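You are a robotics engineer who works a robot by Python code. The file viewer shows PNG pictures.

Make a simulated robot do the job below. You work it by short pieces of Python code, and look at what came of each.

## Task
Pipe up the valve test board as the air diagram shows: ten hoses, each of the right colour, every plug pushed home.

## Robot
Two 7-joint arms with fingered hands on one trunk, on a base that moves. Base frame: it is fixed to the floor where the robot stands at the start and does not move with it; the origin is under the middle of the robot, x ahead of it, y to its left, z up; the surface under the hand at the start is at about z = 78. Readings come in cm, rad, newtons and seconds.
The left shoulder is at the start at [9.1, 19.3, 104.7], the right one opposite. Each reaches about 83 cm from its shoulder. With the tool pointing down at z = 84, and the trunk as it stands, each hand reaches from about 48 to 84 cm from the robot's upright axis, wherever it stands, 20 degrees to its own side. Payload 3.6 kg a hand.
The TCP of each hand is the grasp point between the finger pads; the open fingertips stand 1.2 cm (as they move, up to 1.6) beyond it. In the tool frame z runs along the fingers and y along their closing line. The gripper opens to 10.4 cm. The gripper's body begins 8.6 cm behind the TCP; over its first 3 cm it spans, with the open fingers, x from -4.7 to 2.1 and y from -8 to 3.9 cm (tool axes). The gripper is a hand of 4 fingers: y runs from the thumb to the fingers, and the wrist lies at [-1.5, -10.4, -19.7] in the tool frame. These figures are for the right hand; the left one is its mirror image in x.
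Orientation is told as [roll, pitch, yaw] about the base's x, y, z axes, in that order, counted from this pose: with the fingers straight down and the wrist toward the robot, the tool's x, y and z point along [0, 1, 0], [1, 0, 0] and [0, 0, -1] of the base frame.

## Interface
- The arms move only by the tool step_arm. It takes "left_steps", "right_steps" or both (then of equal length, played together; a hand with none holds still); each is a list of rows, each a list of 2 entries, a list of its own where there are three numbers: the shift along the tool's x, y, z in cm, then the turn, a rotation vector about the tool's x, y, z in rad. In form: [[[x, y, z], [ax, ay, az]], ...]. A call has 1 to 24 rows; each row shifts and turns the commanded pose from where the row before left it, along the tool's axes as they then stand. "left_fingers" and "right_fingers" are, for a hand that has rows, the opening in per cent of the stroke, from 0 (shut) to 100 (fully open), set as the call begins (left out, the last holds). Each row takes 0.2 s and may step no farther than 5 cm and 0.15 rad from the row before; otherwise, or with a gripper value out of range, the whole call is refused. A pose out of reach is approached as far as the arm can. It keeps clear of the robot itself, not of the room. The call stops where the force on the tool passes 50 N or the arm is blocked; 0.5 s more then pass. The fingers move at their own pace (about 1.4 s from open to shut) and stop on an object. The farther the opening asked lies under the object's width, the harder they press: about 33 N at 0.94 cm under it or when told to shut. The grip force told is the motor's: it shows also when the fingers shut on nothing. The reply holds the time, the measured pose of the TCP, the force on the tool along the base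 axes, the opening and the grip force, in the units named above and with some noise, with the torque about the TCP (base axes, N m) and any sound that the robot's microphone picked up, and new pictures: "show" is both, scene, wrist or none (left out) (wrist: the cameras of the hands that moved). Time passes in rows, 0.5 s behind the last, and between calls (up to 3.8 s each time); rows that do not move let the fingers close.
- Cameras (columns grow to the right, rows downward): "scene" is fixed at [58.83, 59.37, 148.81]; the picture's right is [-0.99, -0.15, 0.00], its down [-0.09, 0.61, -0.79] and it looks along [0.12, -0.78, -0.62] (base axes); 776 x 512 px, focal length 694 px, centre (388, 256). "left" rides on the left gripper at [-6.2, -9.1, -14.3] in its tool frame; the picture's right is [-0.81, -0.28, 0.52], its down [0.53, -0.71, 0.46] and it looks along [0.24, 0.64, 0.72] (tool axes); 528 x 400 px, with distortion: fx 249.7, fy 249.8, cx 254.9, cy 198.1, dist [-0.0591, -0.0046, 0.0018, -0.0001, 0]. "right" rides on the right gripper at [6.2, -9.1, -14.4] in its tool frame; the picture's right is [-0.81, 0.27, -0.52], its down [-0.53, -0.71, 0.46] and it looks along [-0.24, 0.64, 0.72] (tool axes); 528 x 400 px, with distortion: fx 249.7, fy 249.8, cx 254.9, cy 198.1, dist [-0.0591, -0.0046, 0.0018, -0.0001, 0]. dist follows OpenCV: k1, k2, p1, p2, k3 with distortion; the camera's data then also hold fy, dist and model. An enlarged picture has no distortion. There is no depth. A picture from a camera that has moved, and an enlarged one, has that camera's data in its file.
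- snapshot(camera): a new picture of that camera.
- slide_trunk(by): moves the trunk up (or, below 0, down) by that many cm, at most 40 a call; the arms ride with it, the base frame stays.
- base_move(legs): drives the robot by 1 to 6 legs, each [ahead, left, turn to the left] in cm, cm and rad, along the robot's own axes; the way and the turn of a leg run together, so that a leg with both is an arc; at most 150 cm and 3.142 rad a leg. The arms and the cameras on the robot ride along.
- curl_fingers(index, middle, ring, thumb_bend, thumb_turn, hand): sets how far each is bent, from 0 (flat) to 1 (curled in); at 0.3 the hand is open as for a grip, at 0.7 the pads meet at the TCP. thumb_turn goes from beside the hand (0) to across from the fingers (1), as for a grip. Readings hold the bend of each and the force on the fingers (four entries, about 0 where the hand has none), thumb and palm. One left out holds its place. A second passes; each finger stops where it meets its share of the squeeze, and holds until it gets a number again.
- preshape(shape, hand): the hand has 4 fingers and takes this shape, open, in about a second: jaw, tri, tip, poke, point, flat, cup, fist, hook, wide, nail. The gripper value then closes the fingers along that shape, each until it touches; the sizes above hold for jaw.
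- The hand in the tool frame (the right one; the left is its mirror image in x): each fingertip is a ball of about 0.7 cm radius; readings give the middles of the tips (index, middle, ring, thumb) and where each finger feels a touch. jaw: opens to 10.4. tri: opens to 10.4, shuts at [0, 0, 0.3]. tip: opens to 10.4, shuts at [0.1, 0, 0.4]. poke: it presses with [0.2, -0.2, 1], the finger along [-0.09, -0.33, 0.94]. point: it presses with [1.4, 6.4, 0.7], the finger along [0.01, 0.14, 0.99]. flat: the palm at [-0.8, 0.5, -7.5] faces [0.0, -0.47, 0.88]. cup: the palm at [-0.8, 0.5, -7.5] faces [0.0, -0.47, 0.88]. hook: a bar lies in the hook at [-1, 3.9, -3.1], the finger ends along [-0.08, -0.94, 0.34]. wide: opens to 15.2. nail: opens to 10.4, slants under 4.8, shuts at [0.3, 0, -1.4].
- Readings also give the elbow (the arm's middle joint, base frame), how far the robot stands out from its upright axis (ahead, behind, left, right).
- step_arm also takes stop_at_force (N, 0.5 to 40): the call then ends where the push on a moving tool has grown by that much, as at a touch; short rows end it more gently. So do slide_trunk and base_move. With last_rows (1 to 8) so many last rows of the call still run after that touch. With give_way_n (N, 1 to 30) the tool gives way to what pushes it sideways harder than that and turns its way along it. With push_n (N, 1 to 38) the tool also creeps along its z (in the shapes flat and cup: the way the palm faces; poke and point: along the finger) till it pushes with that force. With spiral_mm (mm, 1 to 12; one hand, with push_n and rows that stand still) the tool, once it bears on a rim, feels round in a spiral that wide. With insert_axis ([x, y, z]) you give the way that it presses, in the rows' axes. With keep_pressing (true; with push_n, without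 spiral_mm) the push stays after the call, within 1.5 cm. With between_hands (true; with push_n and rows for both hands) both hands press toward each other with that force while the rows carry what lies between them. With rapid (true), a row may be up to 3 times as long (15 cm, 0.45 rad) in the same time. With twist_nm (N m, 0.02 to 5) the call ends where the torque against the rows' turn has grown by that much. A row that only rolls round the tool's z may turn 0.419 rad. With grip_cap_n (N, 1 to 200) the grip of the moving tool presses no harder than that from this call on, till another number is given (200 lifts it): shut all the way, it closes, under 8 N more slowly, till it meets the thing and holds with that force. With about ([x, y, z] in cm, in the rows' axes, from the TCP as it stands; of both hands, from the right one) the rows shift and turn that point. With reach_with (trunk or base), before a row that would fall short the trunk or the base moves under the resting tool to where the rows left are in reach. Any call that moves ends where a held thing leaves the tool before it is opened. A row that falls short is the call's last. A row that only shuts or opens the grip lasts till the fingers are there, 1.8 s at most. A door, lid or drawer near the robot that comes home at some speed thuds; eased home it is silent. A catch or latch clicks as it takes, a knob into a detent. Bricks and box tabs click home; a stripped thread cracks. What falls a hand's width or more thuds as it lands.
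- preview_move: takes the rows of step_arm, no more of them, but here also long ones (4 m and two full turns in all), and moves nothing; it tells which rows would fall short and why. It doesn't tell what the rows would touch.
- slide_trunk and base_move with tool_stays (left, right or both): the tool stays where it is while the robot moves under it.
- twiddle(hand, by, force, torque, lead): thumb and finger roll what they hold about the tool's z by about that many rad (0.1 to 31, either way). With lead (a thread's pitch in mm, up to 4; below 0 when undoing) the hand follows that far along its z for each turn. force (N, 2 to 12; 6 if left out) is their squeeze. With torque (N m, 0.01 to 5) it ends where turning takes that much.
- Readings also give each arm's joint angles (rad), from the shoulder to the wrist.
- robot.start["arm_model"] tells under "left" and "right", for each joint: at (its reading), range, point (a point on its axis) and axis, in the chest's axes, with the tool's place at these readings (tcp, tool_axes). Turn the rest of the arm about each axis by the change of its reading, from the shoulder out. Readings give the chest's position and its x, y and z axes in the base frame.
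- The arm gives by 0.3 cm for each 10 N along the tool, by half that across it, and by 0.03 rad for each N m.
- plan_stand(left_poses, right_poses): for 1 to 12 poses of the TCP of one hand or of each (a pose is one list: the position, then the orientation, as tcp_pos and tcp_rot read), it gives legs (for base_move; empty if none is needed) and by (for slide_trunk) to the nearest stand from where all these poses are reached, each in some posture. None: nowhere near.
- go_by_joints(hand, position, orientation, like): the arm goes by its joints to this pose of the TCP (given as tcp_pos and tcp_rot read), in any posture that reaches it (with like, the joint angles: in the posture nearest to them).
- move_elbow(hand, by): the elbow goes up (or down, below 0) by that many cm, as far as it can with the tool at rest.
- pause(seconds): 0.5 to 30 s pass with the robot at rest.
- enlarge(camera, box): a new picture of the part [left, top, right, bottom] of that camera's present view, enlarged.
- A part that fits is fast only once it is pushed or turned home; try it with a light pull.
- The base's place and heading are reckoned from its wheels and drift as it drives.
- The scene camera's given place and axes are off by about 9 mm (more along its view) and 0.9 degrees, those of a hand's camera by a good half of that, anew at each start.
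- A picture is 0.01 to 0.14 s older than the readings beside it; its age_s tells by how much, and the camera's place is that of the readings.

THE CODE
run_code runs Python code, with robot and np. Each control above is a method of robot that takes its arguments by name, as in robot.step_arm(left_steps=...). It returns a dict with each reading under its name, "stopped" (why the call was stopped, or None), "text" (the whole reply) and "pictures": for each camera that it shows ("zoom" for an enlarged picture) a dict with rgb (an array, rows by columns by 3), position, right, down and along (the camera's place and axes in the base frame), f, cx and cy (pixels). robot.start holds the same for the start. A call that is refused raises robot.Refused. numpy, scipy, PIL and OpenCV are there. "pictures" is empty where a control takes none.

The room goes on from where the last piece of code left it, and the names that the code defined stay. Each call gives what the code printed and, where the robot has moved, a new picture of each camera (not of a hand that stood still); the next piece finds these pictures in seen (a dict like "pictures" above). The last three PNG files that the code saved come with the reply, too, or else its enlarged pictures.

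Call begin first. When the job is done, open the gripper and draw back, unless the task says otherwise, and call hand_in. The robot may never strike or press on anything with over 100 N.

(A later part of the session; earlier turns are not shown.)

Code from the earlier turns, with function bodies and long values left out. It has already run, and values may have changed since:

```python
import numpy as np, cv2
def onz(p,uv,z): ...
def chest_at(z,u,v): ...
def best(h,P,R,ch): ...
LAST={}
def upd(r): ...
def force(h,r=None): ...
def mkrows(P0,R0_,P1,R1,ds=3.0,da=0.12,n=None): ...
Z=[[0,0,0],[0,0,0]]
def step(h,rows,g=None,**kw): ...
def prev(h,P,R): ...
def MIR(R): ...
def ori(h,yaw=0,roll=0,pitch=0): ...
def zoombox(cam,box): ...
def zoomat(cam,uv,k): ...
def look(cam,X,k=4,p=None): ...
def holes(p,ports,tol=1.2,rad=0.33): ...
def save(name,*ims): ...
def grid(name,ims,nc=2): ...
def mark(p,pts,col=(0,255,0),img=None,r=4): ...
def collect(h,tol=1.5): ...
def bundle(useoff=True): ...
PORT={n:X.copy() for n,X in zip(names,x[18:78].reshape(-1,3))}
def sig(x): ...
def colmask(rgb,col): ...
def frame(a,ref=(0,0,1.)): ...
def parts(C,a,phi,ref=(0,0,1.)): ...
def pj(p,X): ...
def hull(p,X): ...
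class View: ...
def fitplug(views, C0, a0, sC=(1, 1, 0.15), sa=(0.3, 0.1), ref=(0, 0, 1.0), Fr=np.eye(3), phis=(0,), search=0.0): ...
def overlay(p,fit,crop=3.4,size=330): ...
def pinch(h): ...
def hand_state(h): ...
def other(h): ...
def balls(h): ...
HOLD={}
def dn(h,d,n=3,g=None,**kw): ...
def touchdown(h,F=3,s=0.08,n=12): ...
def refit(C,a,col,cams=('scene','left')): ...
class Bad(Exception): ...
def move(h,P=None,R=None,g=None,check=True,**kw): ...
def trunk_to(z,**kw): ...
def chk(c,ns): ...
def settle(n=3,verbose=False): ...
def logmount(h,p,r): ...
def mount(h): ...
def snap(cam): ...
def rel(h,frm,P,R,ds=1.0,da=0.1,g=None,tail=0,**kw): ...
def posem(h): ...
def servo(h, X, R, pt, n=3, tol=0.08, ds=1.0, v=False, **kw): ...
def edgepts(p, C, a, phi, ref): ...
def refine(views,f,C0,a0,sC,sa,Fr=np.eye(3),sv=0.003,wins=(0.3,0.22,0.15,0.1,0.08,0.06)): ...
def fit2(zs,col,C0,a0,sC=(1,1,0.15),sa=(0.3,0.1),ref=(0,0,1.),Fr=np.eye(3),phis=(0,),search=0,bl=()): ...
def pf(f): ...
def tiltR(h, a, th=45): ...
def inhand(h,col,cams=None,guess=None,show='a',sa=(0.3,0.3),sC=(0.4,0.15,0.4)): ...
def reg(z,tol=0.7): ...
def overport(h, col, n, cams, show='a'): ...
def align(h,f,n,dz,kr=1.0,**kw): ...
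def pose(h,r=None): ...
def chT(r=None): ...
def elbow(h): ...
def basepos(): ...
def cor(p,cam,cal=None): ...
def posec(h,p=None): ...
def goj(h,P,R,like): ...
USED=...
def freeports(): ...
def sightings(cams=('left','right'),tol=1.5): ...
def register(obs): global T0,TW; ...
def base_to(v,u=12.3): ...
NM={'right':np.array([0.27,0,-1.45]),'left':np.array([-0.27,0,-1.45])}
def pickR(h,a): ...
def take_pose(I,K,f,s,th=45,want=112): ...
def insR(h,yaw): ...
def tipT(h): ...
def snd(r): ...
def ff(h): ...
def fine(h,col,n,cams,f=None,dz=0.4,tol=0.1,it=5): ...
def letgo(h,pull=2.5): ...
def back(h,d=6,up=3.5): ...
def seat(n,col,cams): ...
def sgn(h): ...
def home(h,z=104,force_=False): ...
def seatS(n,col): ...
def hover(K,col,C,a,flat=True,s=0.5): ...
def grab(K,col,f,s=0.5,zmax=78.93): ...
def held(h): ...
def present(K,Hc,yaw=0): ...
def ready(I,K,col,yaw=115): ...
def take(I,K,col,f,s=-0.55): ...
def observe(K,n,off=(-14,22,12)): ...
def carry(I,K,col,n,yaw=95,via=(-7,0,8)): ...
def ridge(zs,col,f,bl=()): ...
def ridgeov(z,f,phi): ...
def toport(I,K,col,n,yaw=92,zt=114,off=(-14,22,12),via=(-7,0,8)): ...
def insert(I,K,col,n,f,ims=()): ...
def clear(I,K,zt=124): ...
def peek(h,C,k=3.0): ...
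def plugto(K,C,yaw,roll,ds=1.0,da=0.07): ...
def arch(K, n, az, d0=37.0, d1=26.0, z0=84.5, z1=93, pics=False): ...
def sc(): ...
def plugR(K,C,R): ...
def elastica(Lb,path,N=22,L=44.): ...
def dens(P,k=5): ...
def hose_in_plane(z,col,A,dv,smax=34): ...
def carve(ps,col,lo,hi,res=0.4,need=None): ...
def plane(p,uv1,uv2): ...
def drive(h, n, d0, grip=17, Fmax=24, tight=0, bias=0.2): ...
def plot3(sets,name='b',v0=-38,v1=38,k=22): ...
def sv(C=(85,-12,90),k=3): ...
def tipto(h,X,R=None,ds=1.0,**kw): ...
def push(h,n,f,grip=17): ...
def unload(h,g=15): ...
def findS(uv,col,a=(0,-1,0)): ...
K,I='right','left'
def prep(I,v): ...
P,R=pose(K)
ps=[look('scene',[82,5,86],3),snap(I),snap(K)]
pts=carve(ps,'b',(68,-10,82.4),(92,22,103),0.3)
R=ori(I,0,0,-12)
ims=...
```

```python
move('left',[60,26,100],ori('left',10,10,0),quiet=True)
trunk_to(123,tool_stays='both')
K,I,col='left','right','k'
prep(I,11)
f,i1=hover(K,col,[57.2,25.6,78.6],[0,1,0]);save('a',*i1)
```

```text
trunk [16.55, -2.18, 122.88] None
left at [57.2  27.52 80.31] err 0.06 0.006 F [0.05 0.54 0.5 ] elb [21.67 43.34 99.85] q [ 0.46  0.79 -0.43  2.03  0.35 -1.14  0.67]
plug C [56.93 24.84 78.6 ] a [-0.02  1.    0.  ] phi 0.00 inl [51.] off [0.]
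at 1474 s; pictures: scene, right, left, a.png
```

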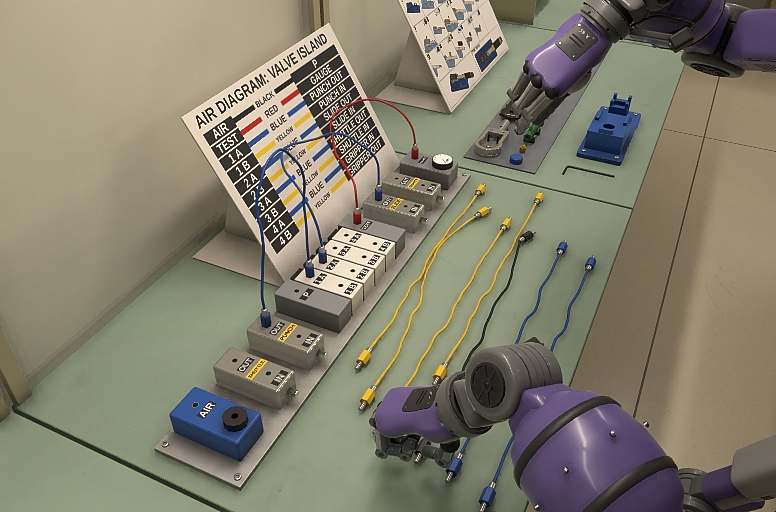

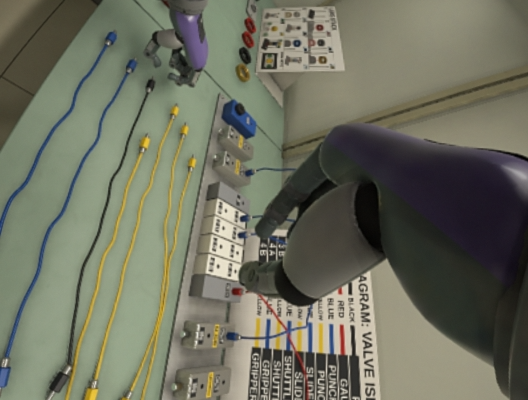

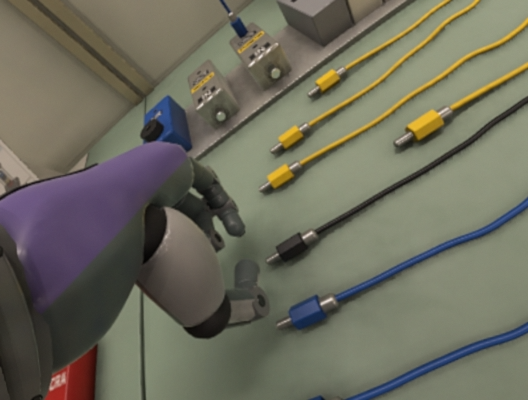

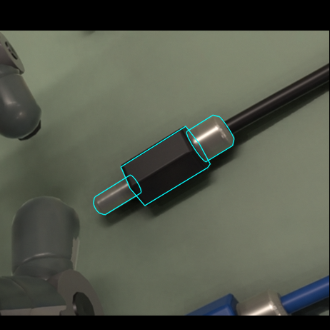

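```python
step(K,[Z]*2,g=15);print(LAST['left_fingertips'])
f,i2=grab(K,col,f,zmax=79.02)
present(K,(60,11,93))
f,i3=ready(I,K,col)
save('a',*i2,*i3)
```

```text
[[-0.33, 1.45, -1.36], [0.95, -0.43, -4.82], [2.49, -0.71, -5.64], [-0.28, -1.56, -1.64]]
down [-0.18 -0.08  0.12] closed [-0.3  -0.09  0.15] z 78.75 (5.5, 3.4) None
held (3.0, 2.6) [-0.34, 1.23, -1.4] [-0.3, -1.45, -1.59]
inhand C [-0.91 -0.04 -1.4 ] a [1.   0.04 0.01] theta -89.4 tip [ 1.39  0.05 -1.37] phi -0.49 [43.] [0.]
left at [60.01  9.49 92.12] err 0.13 0.005 F [ 0.59 -0.24 -0.7 ] elb [20.66 30.52 92.02] q [ 0.4   0.29 -0.08  1.65  1.82 -0.84  0.06]
right at [ 56.15   9.05 100.65] err 0.19 0.004 F [ 0.36  0.53 -0.7 ] elb [ 40.18 -31.44 105.28] q [ 1.24  0.59 -0.98  2.19  1.04 -1.02 -0.94]
inhand C [-0.84  0.02 -1.16] a [ 0.99  0.01 -0.11] theta -96.0 tip [ 1.44  0.04 -1.4 ] phi -0.49 [49. 45.] [0.   0.05]
at 1505 s; pictures: scene, right, left, a.png
```

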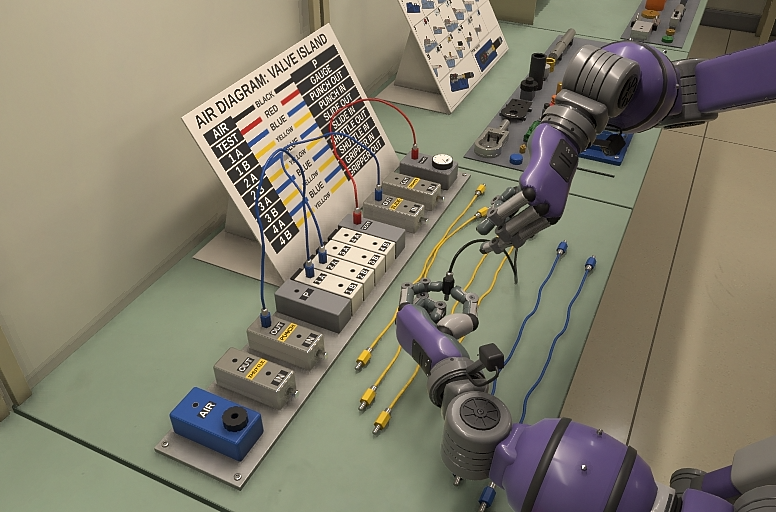

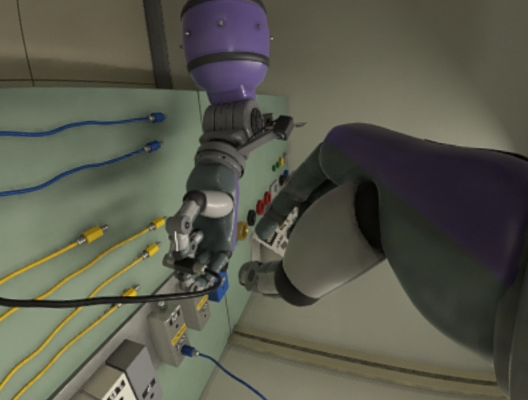

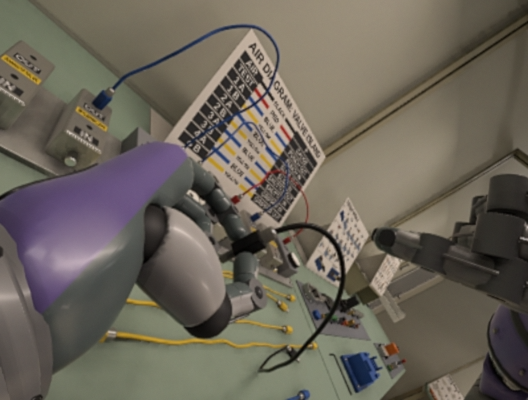

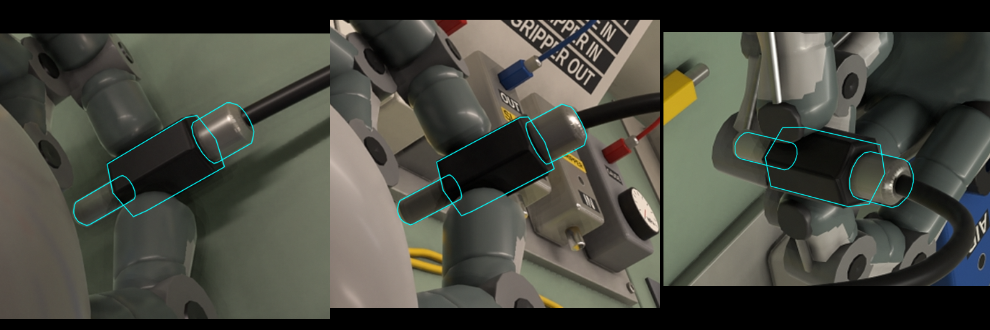

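```python
f,ims=take(I,K,col,f);save('b',*ims[2:])
n='P'
f,i1=toport(I,K,col,n,yaw=85,zt=114);save('a',*i1)
```

```text
take angle 88
offset in tool [ 0.09 -0.12 -0.04] a [0.76 0.11 0.64] [40. 26.]
closed (4.7, 5.0) [0.17, 1.11, 0.39] [0.01, -1.28, 0.3] K (4.0, 3.4)
inhand C [ 0.5  -0.06  0.71] a [0.72 0.01 0.69] theta 46.2 tip [ 2.16 -0.05  2.3 ] phi -0.10 [41. 31.] [0.   0.04]
left at [69.37 32.02 94.44] err 0.19 0.008 F [-0.35 -0.21  0.  ] elb [ 27.71  44.2  102.2 ] q [ 0.73  0.79 -0.1   1.55  1.68 -1.1  -2.15]
trunk [18.71, -2.7, 113.97] None
right at [83.1  10.34 89.39] err 0.39 0.005 F [-0.6   1.28 -0.2 ] elb [ 48.24 -17.91  97.63] q [ 1.54  0.13 -0.87  1.24  0.7  -0.89 -0.94]
tip-port [ 0.15 -0.04  1.05] a [ 0.03 -0.01 -1.  ] inl [42. 35.] off [0.   0.07] reg [True, True] dP [ 0.1  -0.19 -0.11] HOLD [ 0.48 -0.09  0.6 ] [0.7  0.01 0.71]
at 1540 s; pictures: scene, right, left, b.png, a.png
```

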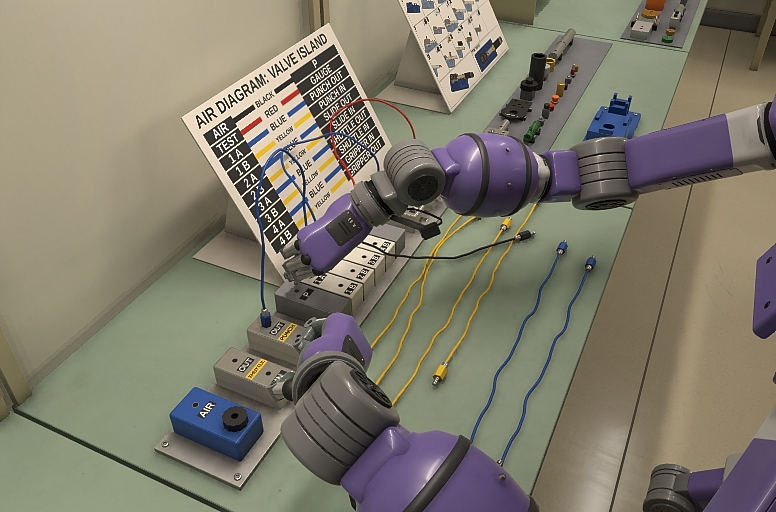

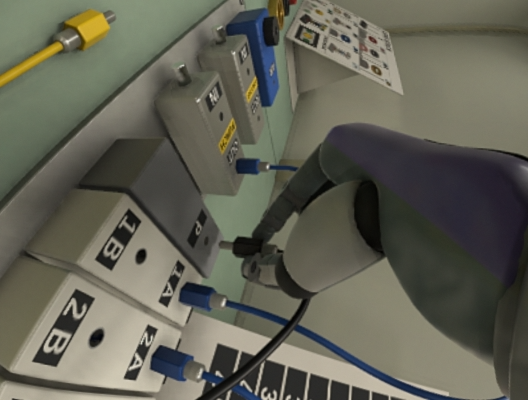

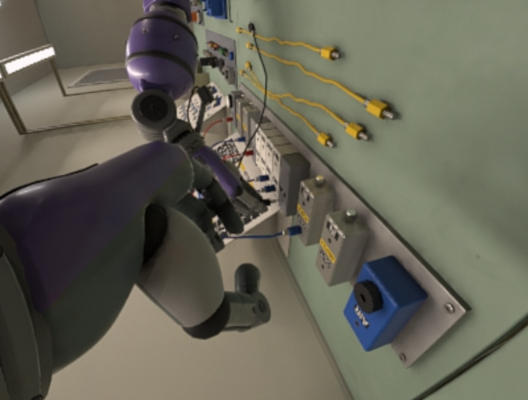

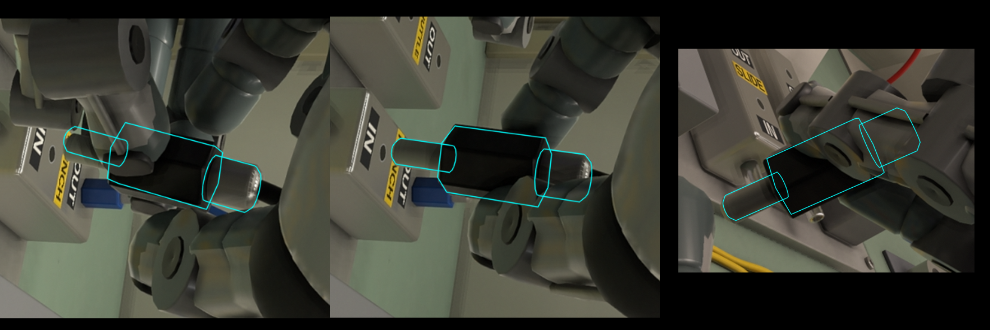

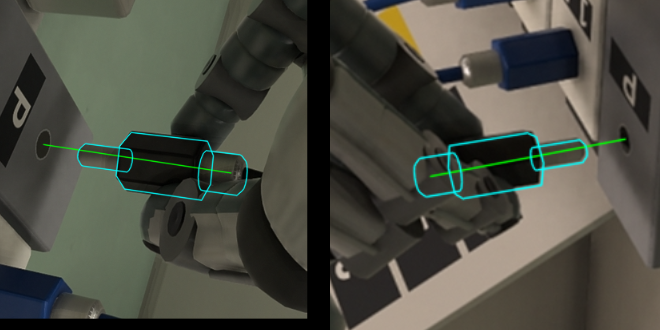

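```python
ims=insert(I,K,col,n,f,i1);save('a',*ims,seatS(n,col))
```

```text
tip-port [ 0.04 -0.08  0.4 ] a [ 0.04 -0.01 -1.  ] inl [43. 29.] off [0.   0.05] reg [True, True] dP [ 0.13 -0.19 -0.05] HOLD [ 0.48 -0.06  0.64] [0.7  0.   0.72]
enter -0.33:0.1(0,-0) -0.10:-0.1(0,-0) 0.06:-0.1(-0,-0) 0.10:0.4(0,0) 0.31:1.8(0,0) 0.43:2.8(-0,1)
drive 0.48:3.7(0,1) 0.57:5.1(0,1) 0.80:5.2(0,1) 0.80:6.2(-0,1) 0.85:6.4(1,1) 0.93:8.1(1,1) 0.94:8.7(-0,1) 1.13:10.3(0,1) 1.05:11.2(-1,2) 1.42:9.2(1,1)* 1.41:9.8(3,2) 1.50:10.6(1,1) 1.41:12.1(1,1) 1.43:13.5(0,2) 1.46:15.0(1,2) 1.61:17.0(-1,1) snap 1 [0.08, 1.04, 0.44] [-0.11, -1.08, 0.14]
seat P hex centre over the port [ 0.   -0.03  0.93] [37. 44.]
seat (scene) P [0.   0.   0.91] [40.]
at 1566 s; pictures: scene, right, a.png
```

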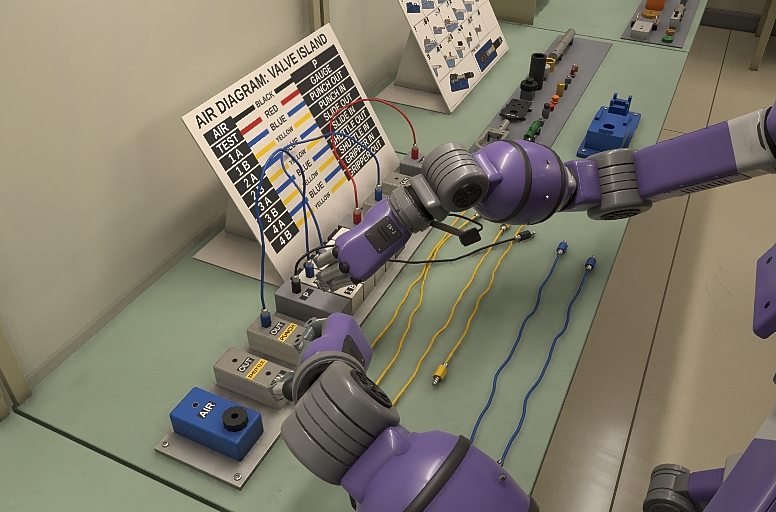

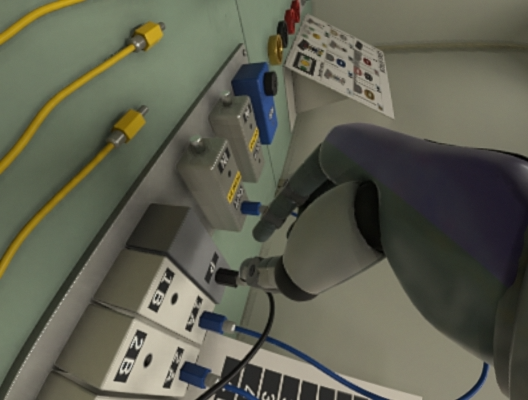

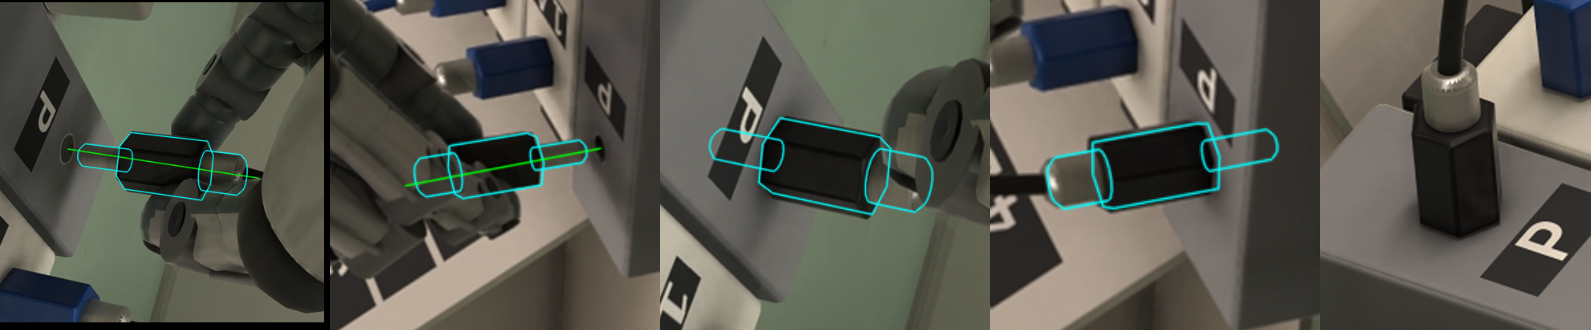

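```python
g,im=findS((525,236),col,(-0.5,-0.85,0))
clear(I,K,123)
K,I='right','left'
f,i1=hover(K,col,g['C'],g['a']);save('a',im,*i1)
```

```text
scene C [ 58.39 -23.3   78.6 ] a [-0.47 -0.88 -0.  ] phi -0.05 inl [39.] off [0.]
trunk [16.55, -2.18, 123.22] None
right at [ 57.43 -25.    80.35] err 0.06 0.009 F [ 0.53 -0.36  0.1 ] elb [ 24.69 -39.1  101.91] q [ 0.56  0.88 -0.59  2.01  0.2  -1.36  1.28]
plug C [ 58.46 -23.07  78.6 ] a [-0.61 -0.79 -0.01] phi -0.03 inl [56.] off [0.]
at 1585 s; pictures: scene, right, left, a.png
```

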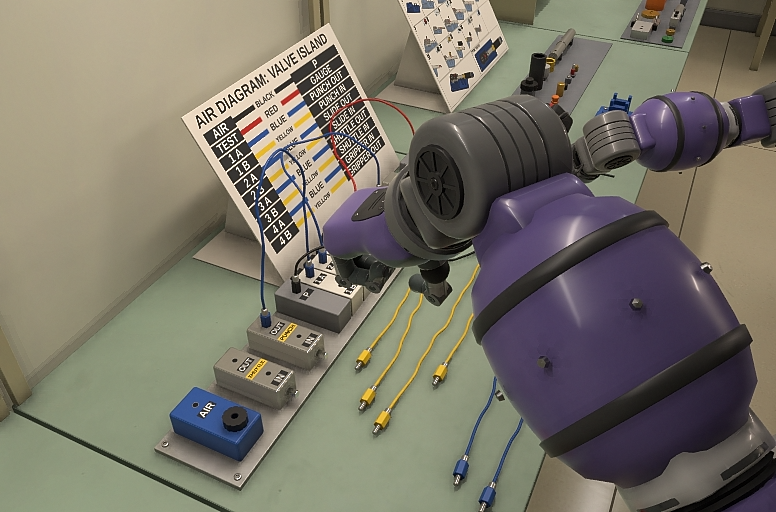

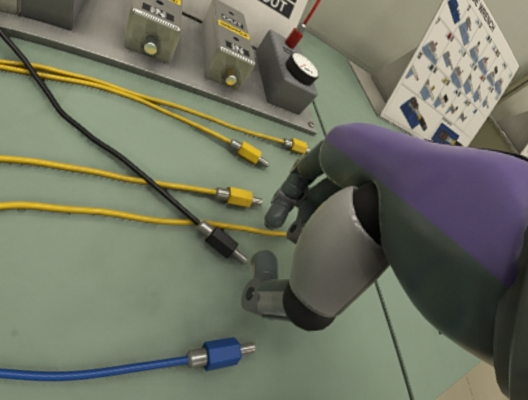

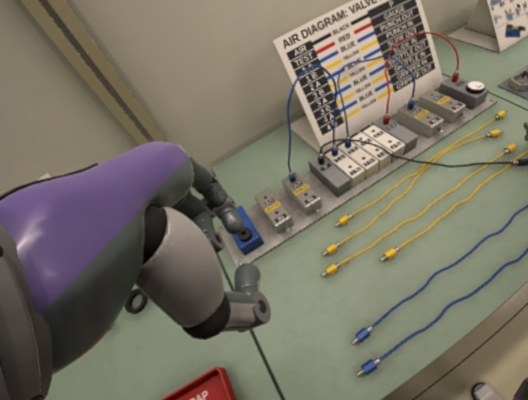

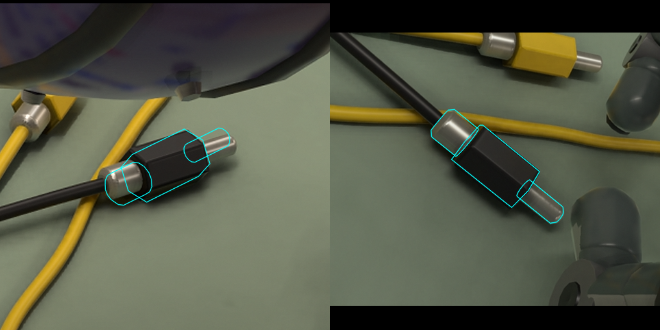

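```python
new='''
def topview(p,C,w=5,z=78.3,k=40):
    # picture p resampled on the plane z; up = +u, left = +v
    N=int(2*w*k);g=(np.arange(N)-N/2)/k;U,V=np.meshgrid(-g,-g,indexing='ij')
    X=np.c_[C[0]+U.ravel(),C[1]+V.ravel(),np.full(N*N,z)];q=pj(p,X).astype(np.float32).reshape(N,N,2)
    return cv2.remap(p['rgb'],q[...,0],q[...,1],cv2.INTER_LINEAR),lambda X:(int(N/2-(X[1]-C[1])*k),int(N/2-(X[0]-C[0])*k))
def landing(K,f,s=0.5,y=1.55):
    im,px=topview(look(K,f['C'],2.2),f['C']);R=pickR(K,f['a']);G=f['C']+s*f['a']
    for sg in (1,-1): cv2.circle(im,px(G+sg*y*R[:,1]),int(.5*40),(0,255,0),1);cv2.circle(im,px(G+sg*(y+1.6)*R[:,1]),int(.7*40),(255,0,255),1)
    cv2.line(im,px(f['C']-1.95*f['a']),px(f['C']+2.3*f['a']),(0,255,255),1);return im
'''
open('/workdir/lib.py','a').write(new);exec(new)
save('a',landing(K,f,0.5,1.45))
```

```text
at 1585 s; pictures: a.png
```

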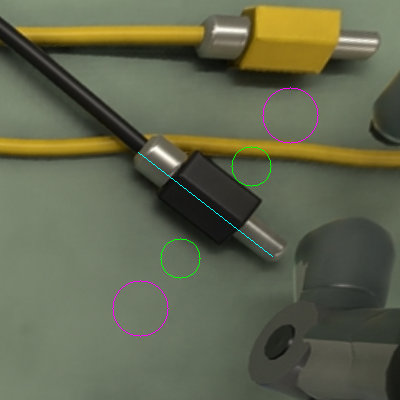

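```python
new='''
def grab(K,col,f,s=0.5,zmax=79.02,slide=0,g=16,wait=3):
    R=pickR(K,f['a']);G=f['C']+s*f['a'];step(K,[Z],g=g)
    servo(K,G+slide*f['a']+[0,0,0.75],R,NM[K],n=3,tol=0.12,stop_at_force=3)
    touchdown(K,2.5)
    if slide:
        dn(K,(0,0,0.15),1);dn(K,-slide*f['a']/2,0);dn(K,-slide*f['a']/2,2)
        P,Rr=posem(K);e=(G-P-Rr@NM[K])*[1,1,0]
        if np.linalg.norm(e)>0.15: dn(K,e*0.8,2)
        touchdown(K,2.5)
    p0=pinch(K)
    r=step(K,[Z]*8,g=0,grip_cap_n=5,push_n=3);p1=pinch(K)
    print('down',p0-G,'closed',p1-G,'z %.2f'%p1[2],ff(K),r['stopped'])
    if min(ff(K))<1 or p1[2]>zmax: save('a',look(K,G,4));raise Bad('poor grip')
    dn(K,(0,0,0.5),0);dn(K,(0,0,0.7),2);upd(robot.pause(seconds=wait));print('held',ff(K),LAST[K+'_fingertips'][0],LAST[K+'_fingertips'][3])
    if min(ff(K))<1: raise Bad('lost')
    HOLD[K]=(NM[K]+[-sgn(K)*s,-0.1,0.3],np.array([sgn(K)*1.,0,0]))
    return inhand(K,col,[K],show=None,sa=(.15,.1),sC=(.3,.1,.3))
def prep(I,v):
    if LAST[I+'_shape']!='tip': upd(robot.preshape(shape='tip',hand=I))
    step(I,[Z],g=20);move(I,[57,v+sgn(I)*20,107],ori(I,70,-25,0),quiet=True)
def findS(uv,col,a=(0,-1,0)):
    S=snap('scene');C=onz(S,uv,78.6);z=look('scene',C,10)
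    f=fit2([z],col,C,a,sC=(1,1,.03),sa=(.6,.03),search=0.8);print('scene',pf(f));return f,overlay(z,f,crop=4.5)
'''
open('/workdir/lib.py','a').write(new);exec(new)
prep(I,0)
f,i2=grab(K,col,f,slide=1.1,g=15)
save('a',*i2,look(K,f['C'],2.5))
```

```text
down [-0.09  0.05  0.15] closed [-0.21  0.11  0.3 ] z 78.89 (3.9, 3.6) None
held (3.8, 3.4) [0.23, 1.16, -1.47] [0.2, -1.36, -1.6]
inhand C [ 0.73 -0.06 -1.43] a [-1.    0.01  0.  ] theta -89.8 tip [-1.57 -0.03 -1.42] phi -0.52 [44.] [0.]
at 1612 s; pictures: scene, right, left, a.png
```

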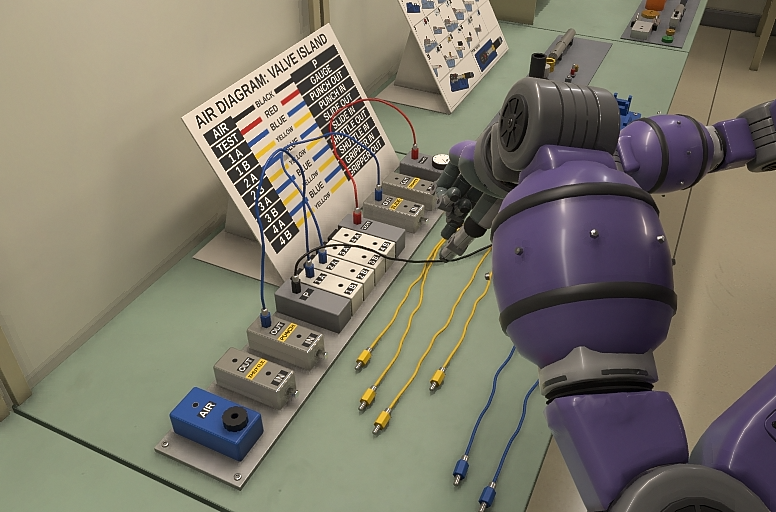

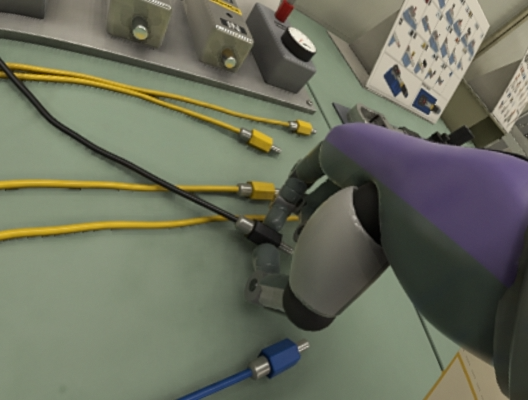

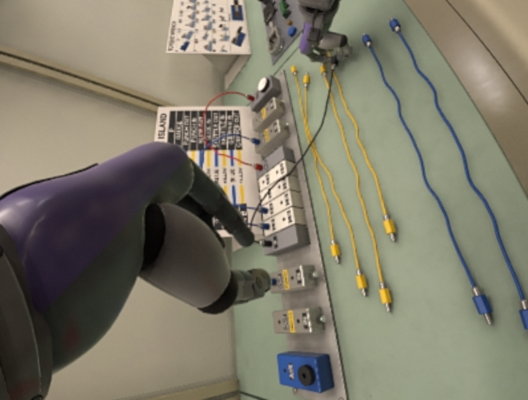

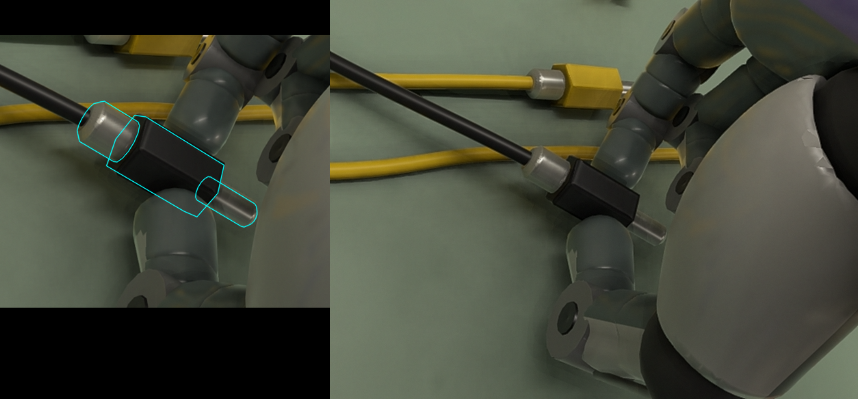

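```python
present(K,(60,0,96))
f,i3=ready(I,K,col)
save('a',*i3);save('b',look(I,f['C'],2.5),look('scene',f['C'],5))
```

```text
right at [60.01  1.28 95.37] err 0.19 0.005 F [-0.08 -0.76  0.3 ] elb [ 23.31 -30.25  94.67] q [ 0.46  0.5  -0.41  1.78  1.95 -0.46  0.12]
left at [ 56.12   1.78 103.57] err 0.10 0.006 F [ 0.35  0.21 -0.2 ] elb [ 37.42  39.54 105.26] q [ 1.18  0.66 -0.79  2.23  1.22 -1.11 -1.06]
inhand C [ 0.67 -0.07 -1.37] a [-1.    0.04 -0.05] theta -93.1 tip [-1.62  0.02 -1.5 ] phi -0.31 [46. 41.] [0.   0.05]
at 1623 s; pictures: scene, right, left, a.png, b.png
```

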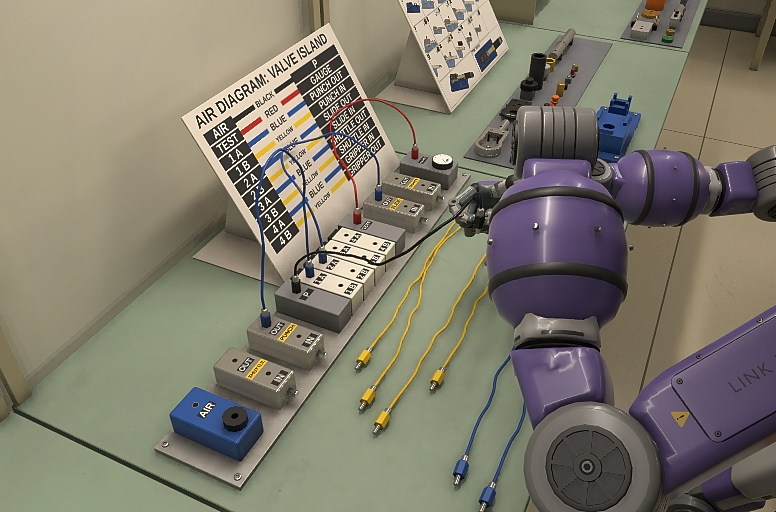

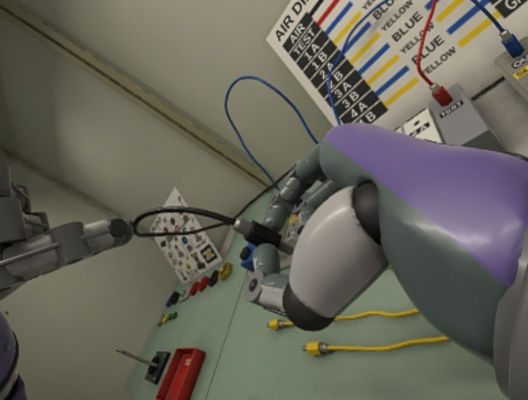

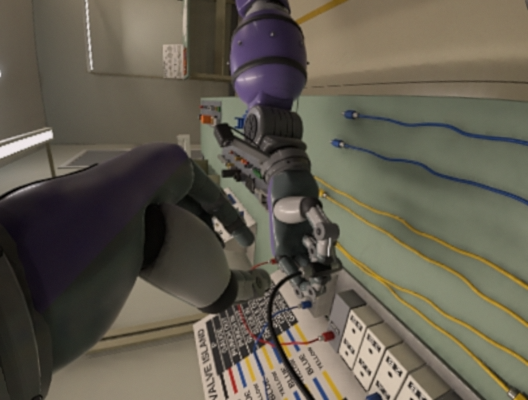

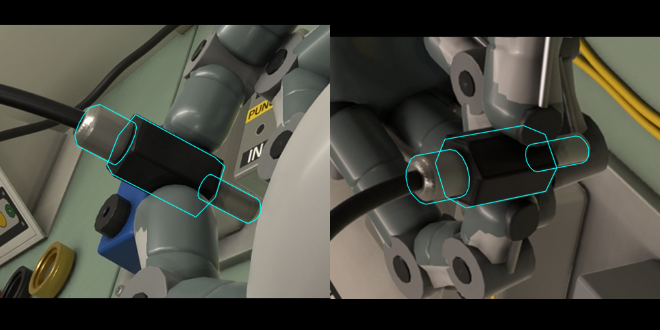

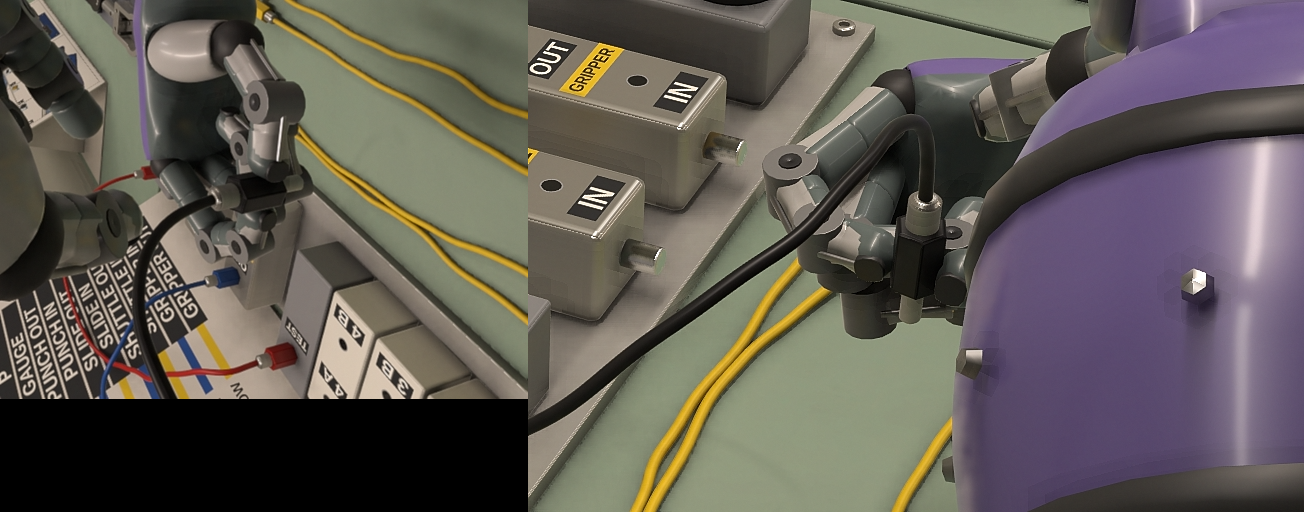

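```python
f,ims=take(I,K,col,f);save('b',*ims[2:])
n='AIR';Pt=PORT[n]
P,R=pose(K);move(K,P+[-2,-8,4],None,quiet=True)
move(I,[60,12,96],insR(I,100),ds=1.5,quiet=True);held(I);i0=[sv((72,12,90),2.2)]
move(I,[63,27,96],insR(I,105),ds=1.5,quiet=True);held(I);i0+=[snap(K)['rgb']]
move(I,[73,38,95],insR(I,105),ds=1.5,quiet=True);held(I);i0+=[snap(K)['rgb']]
save('a',*i0)
```

```text
take angle 102
offset in tool [-0.13  0.02  0.03] a [-0.71 -0.    0.71] [41. 17.]
closed (4.4, 4.6) [-0.11, 1.1, 0.39] [0.03, -1.2, 0.24] K (3.4, 3.4)
inhand C [-0.52  0.04  0.66] a [-0.68 -0.05  0.73] theta 43.1 tip [-2.08 -0.07  2.34] phi -0.10 [45. 37.] [0.   0.03]
at 1642 s; pictures: scene, right, left, b.png, a.png
```

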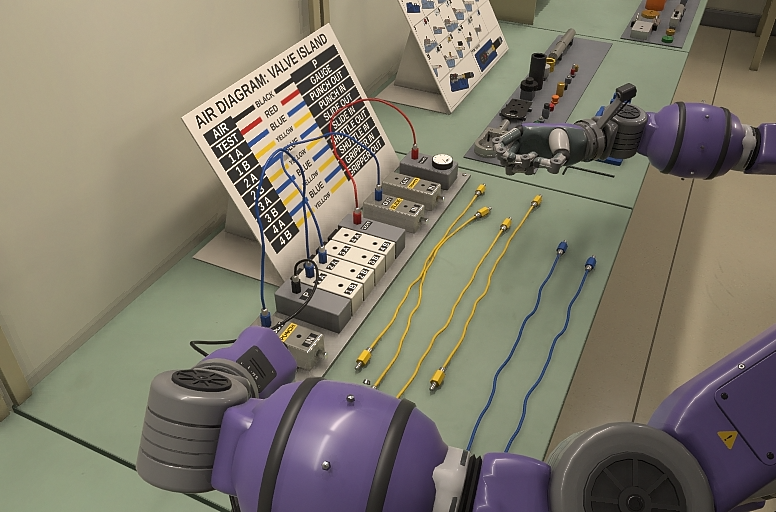

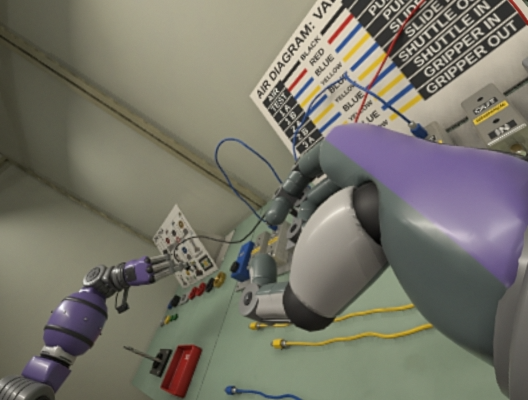

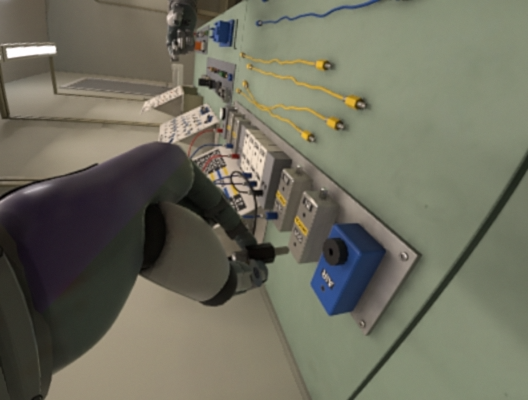

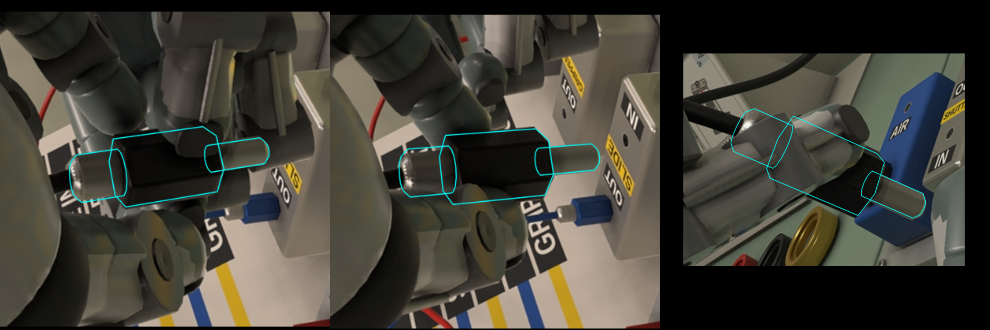

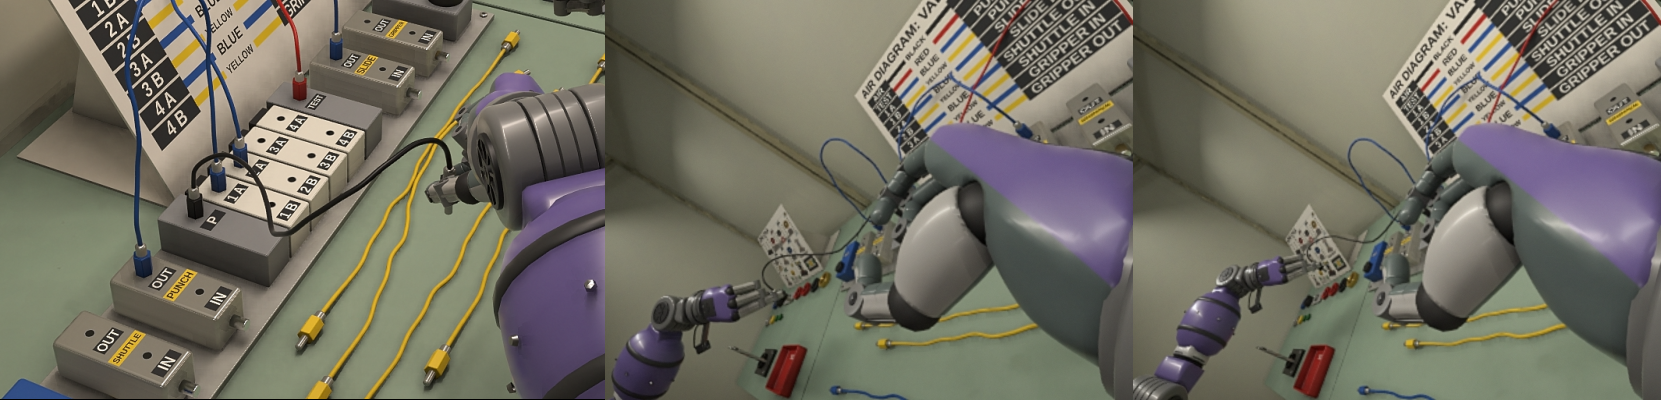

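```python
P,R=pose(K);move(K,[58,-2,103],ori(K,15,55,0),quiet=True)
move(K,[62,6,102],ori(K,65,-5,0),quiet=True)
move(K,Pt+[-16,-22,14],ori(K,100,-55,0))
trunk_to(114,tool_stays='both');held(I)
f,i1=carry(I,K,col,n,95,(-5,1,8));save('a',*i1)
```

```text
right at [67.56 11.72 96.4 ] err 0.21 0.005 F [ 0.04 -0.82 -0.7 ] elb [ 43.32 -28.21 107.76] q [ 1.4   0.48 -1.32  1.83  0.56 -0.67 -0.58]
trunk [18.79, -2.75, 113.99] None
left at [83.5  33.67 89.21] err 0.03 0.007 F [0.56 0.9  0.7 ] elb [ 43.49  39.92 102.54] q [ 1.61  0.65 -0.61  0.79  1.72 -1.22 -2.13]
tip-port [-0.28  0.15  1.32] a [-0.12  0.01 -0.99] inl [45. 33.] off [0.   0.02] reg [True, True] dP [ 0.01 -0.01  0.05] HOLD [-0.51  0.02  0.7 ] [-0.76 -0.05  0.64]
at 1657 s; pictures: scene, right, left, a.png
```

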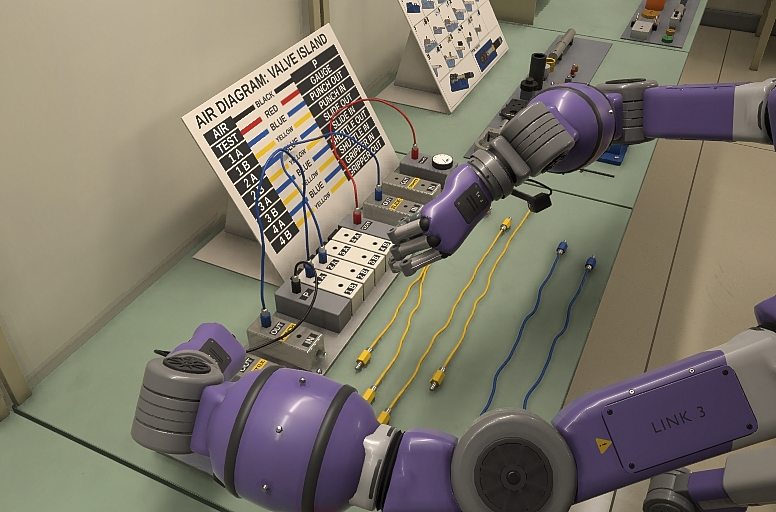

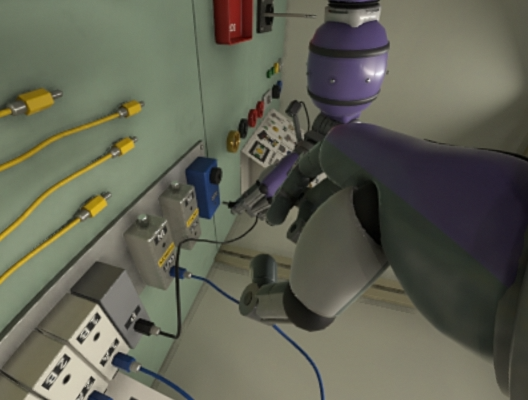

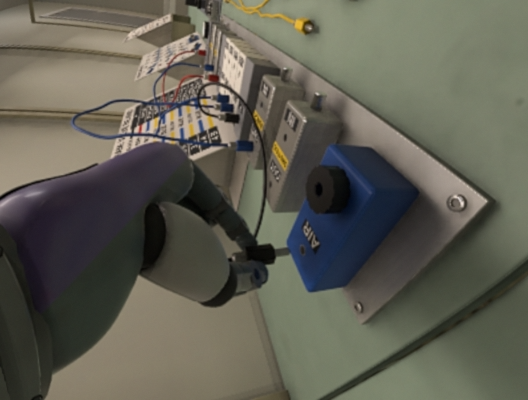

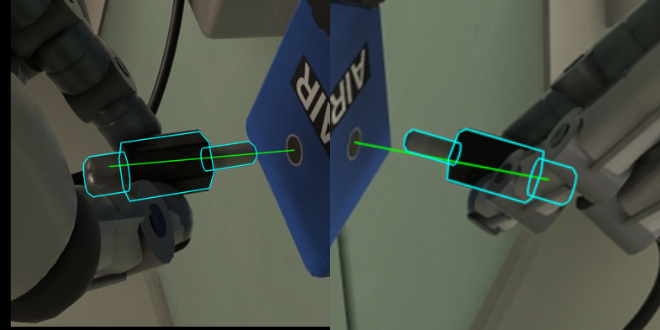

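```python
f,i2=fine(I,col,n,[I,K],f);save('a',*i2);print(ff(I))
sn=push(I,n,f)
if sn:
    unload(I);back(I,6,5);USED[n]=col
    g,i3,zs=seat(n,col,[I,K]);save('a',*i2,*i3)
else: save('b',look(I,Pt+[0,0,1.5],4))
```

```text
tip-port [-0.01  0.12  0.5 ] a [ 0.01 -0.01 -1.  ] inl [46. 33.] off [0.   0.07] reg [True, True] dP [-0.02 -0.01 -0.03] HOLD [-0.54 -0.03  0.6 ] [-0.76 -0.04  0.65]
tip-port [-0.13 -0.06  0.34] a [ 0.01 -0.   -1.  ] inl [48. 34.] off [0.   0.23] reg [False, True] dP [0. 0. 0.] HOLD [-0.53 -0.02  0.62] [-0.76 -0.04  0.65]
tip-port [ 0.01 -0.02  0.48] a [ 0.01 -0.01 -1.  ] inl [46. 33.] off [0.   0.01] reg [True, True] dP [-0.02  0.   -0.05] HOLD [-0.51  0.02  0.69] [-0.76 -0.04  0.65]
(5.3, 5.2)
enter -0.17:0.0(0,-0) -0.03:-0.0(0,0) 0.22:-0.1(-0,1) 0.18:-0.1(-0,-0) 0.44:0.3(-0,-0)
drive 0.44:1.6(-0,0) 0.52:3.0(-0,0) 0.58:4.0(0,0) 0.83:3.4(-0,0) 0.92:4.3(0,1) 0.98:5.6(0,-0) 1.18:5.2(1,0) 1.19:7.0(1,-0) 1.19:9.3(1,0) 1.20:9.9(-0,0) 1.24:10.8(1,1) 1.24:12.6(-0,1) 1.53:11.7(-0,1)* 1.54:11.9(0,1) 1.69:14.4(0,3) 1.71:15.7(1,2) 1.75:18.1(-0,2) snap 1 [-0.24, 1.01, 0.42] [-0.2, -0.98, 0.23]
seat AIR hex centre over the port [0.02 0.03 0.95] [43. 45.]
at 1683 s; pictures: scene, left, a.png
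```

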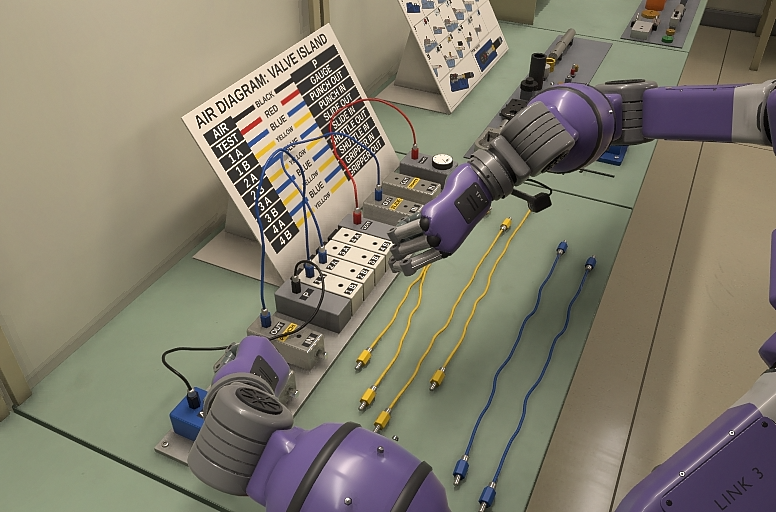

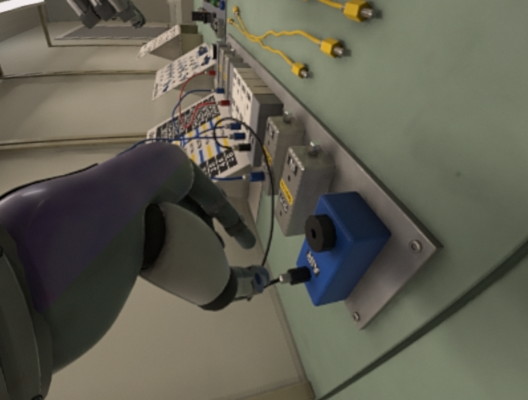

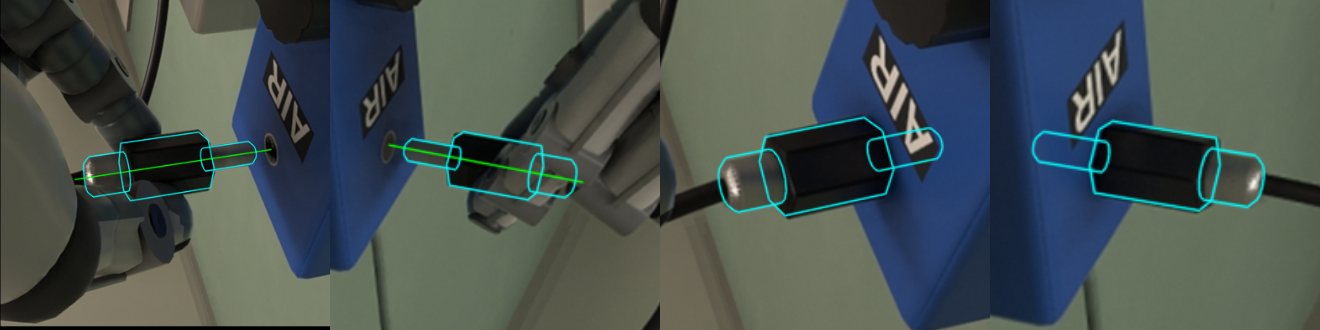

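```python
P,R=pose(I);move(I,P+[-7,2,7],R,ds=1.5,quiet=True)
move(I,[68,44,99],ori(I,20,10,-10),quiet=True)
move(K,[64,0,101],ori(K,40,0,-10),quiet=True)
ps=[look('scene',[82,20,86],3),look(I,[82,22,86],1.5),look(K,[82,20,86],1.5)]
pts=carve(ps,'k',(72,2,83.2),(92,38,96),0.3)
plot3({'k':pts},'b',-3,40);save('a',*ps)
```

```text
at 1690 s; pictures: scene, right, left, b.png, a.png
```

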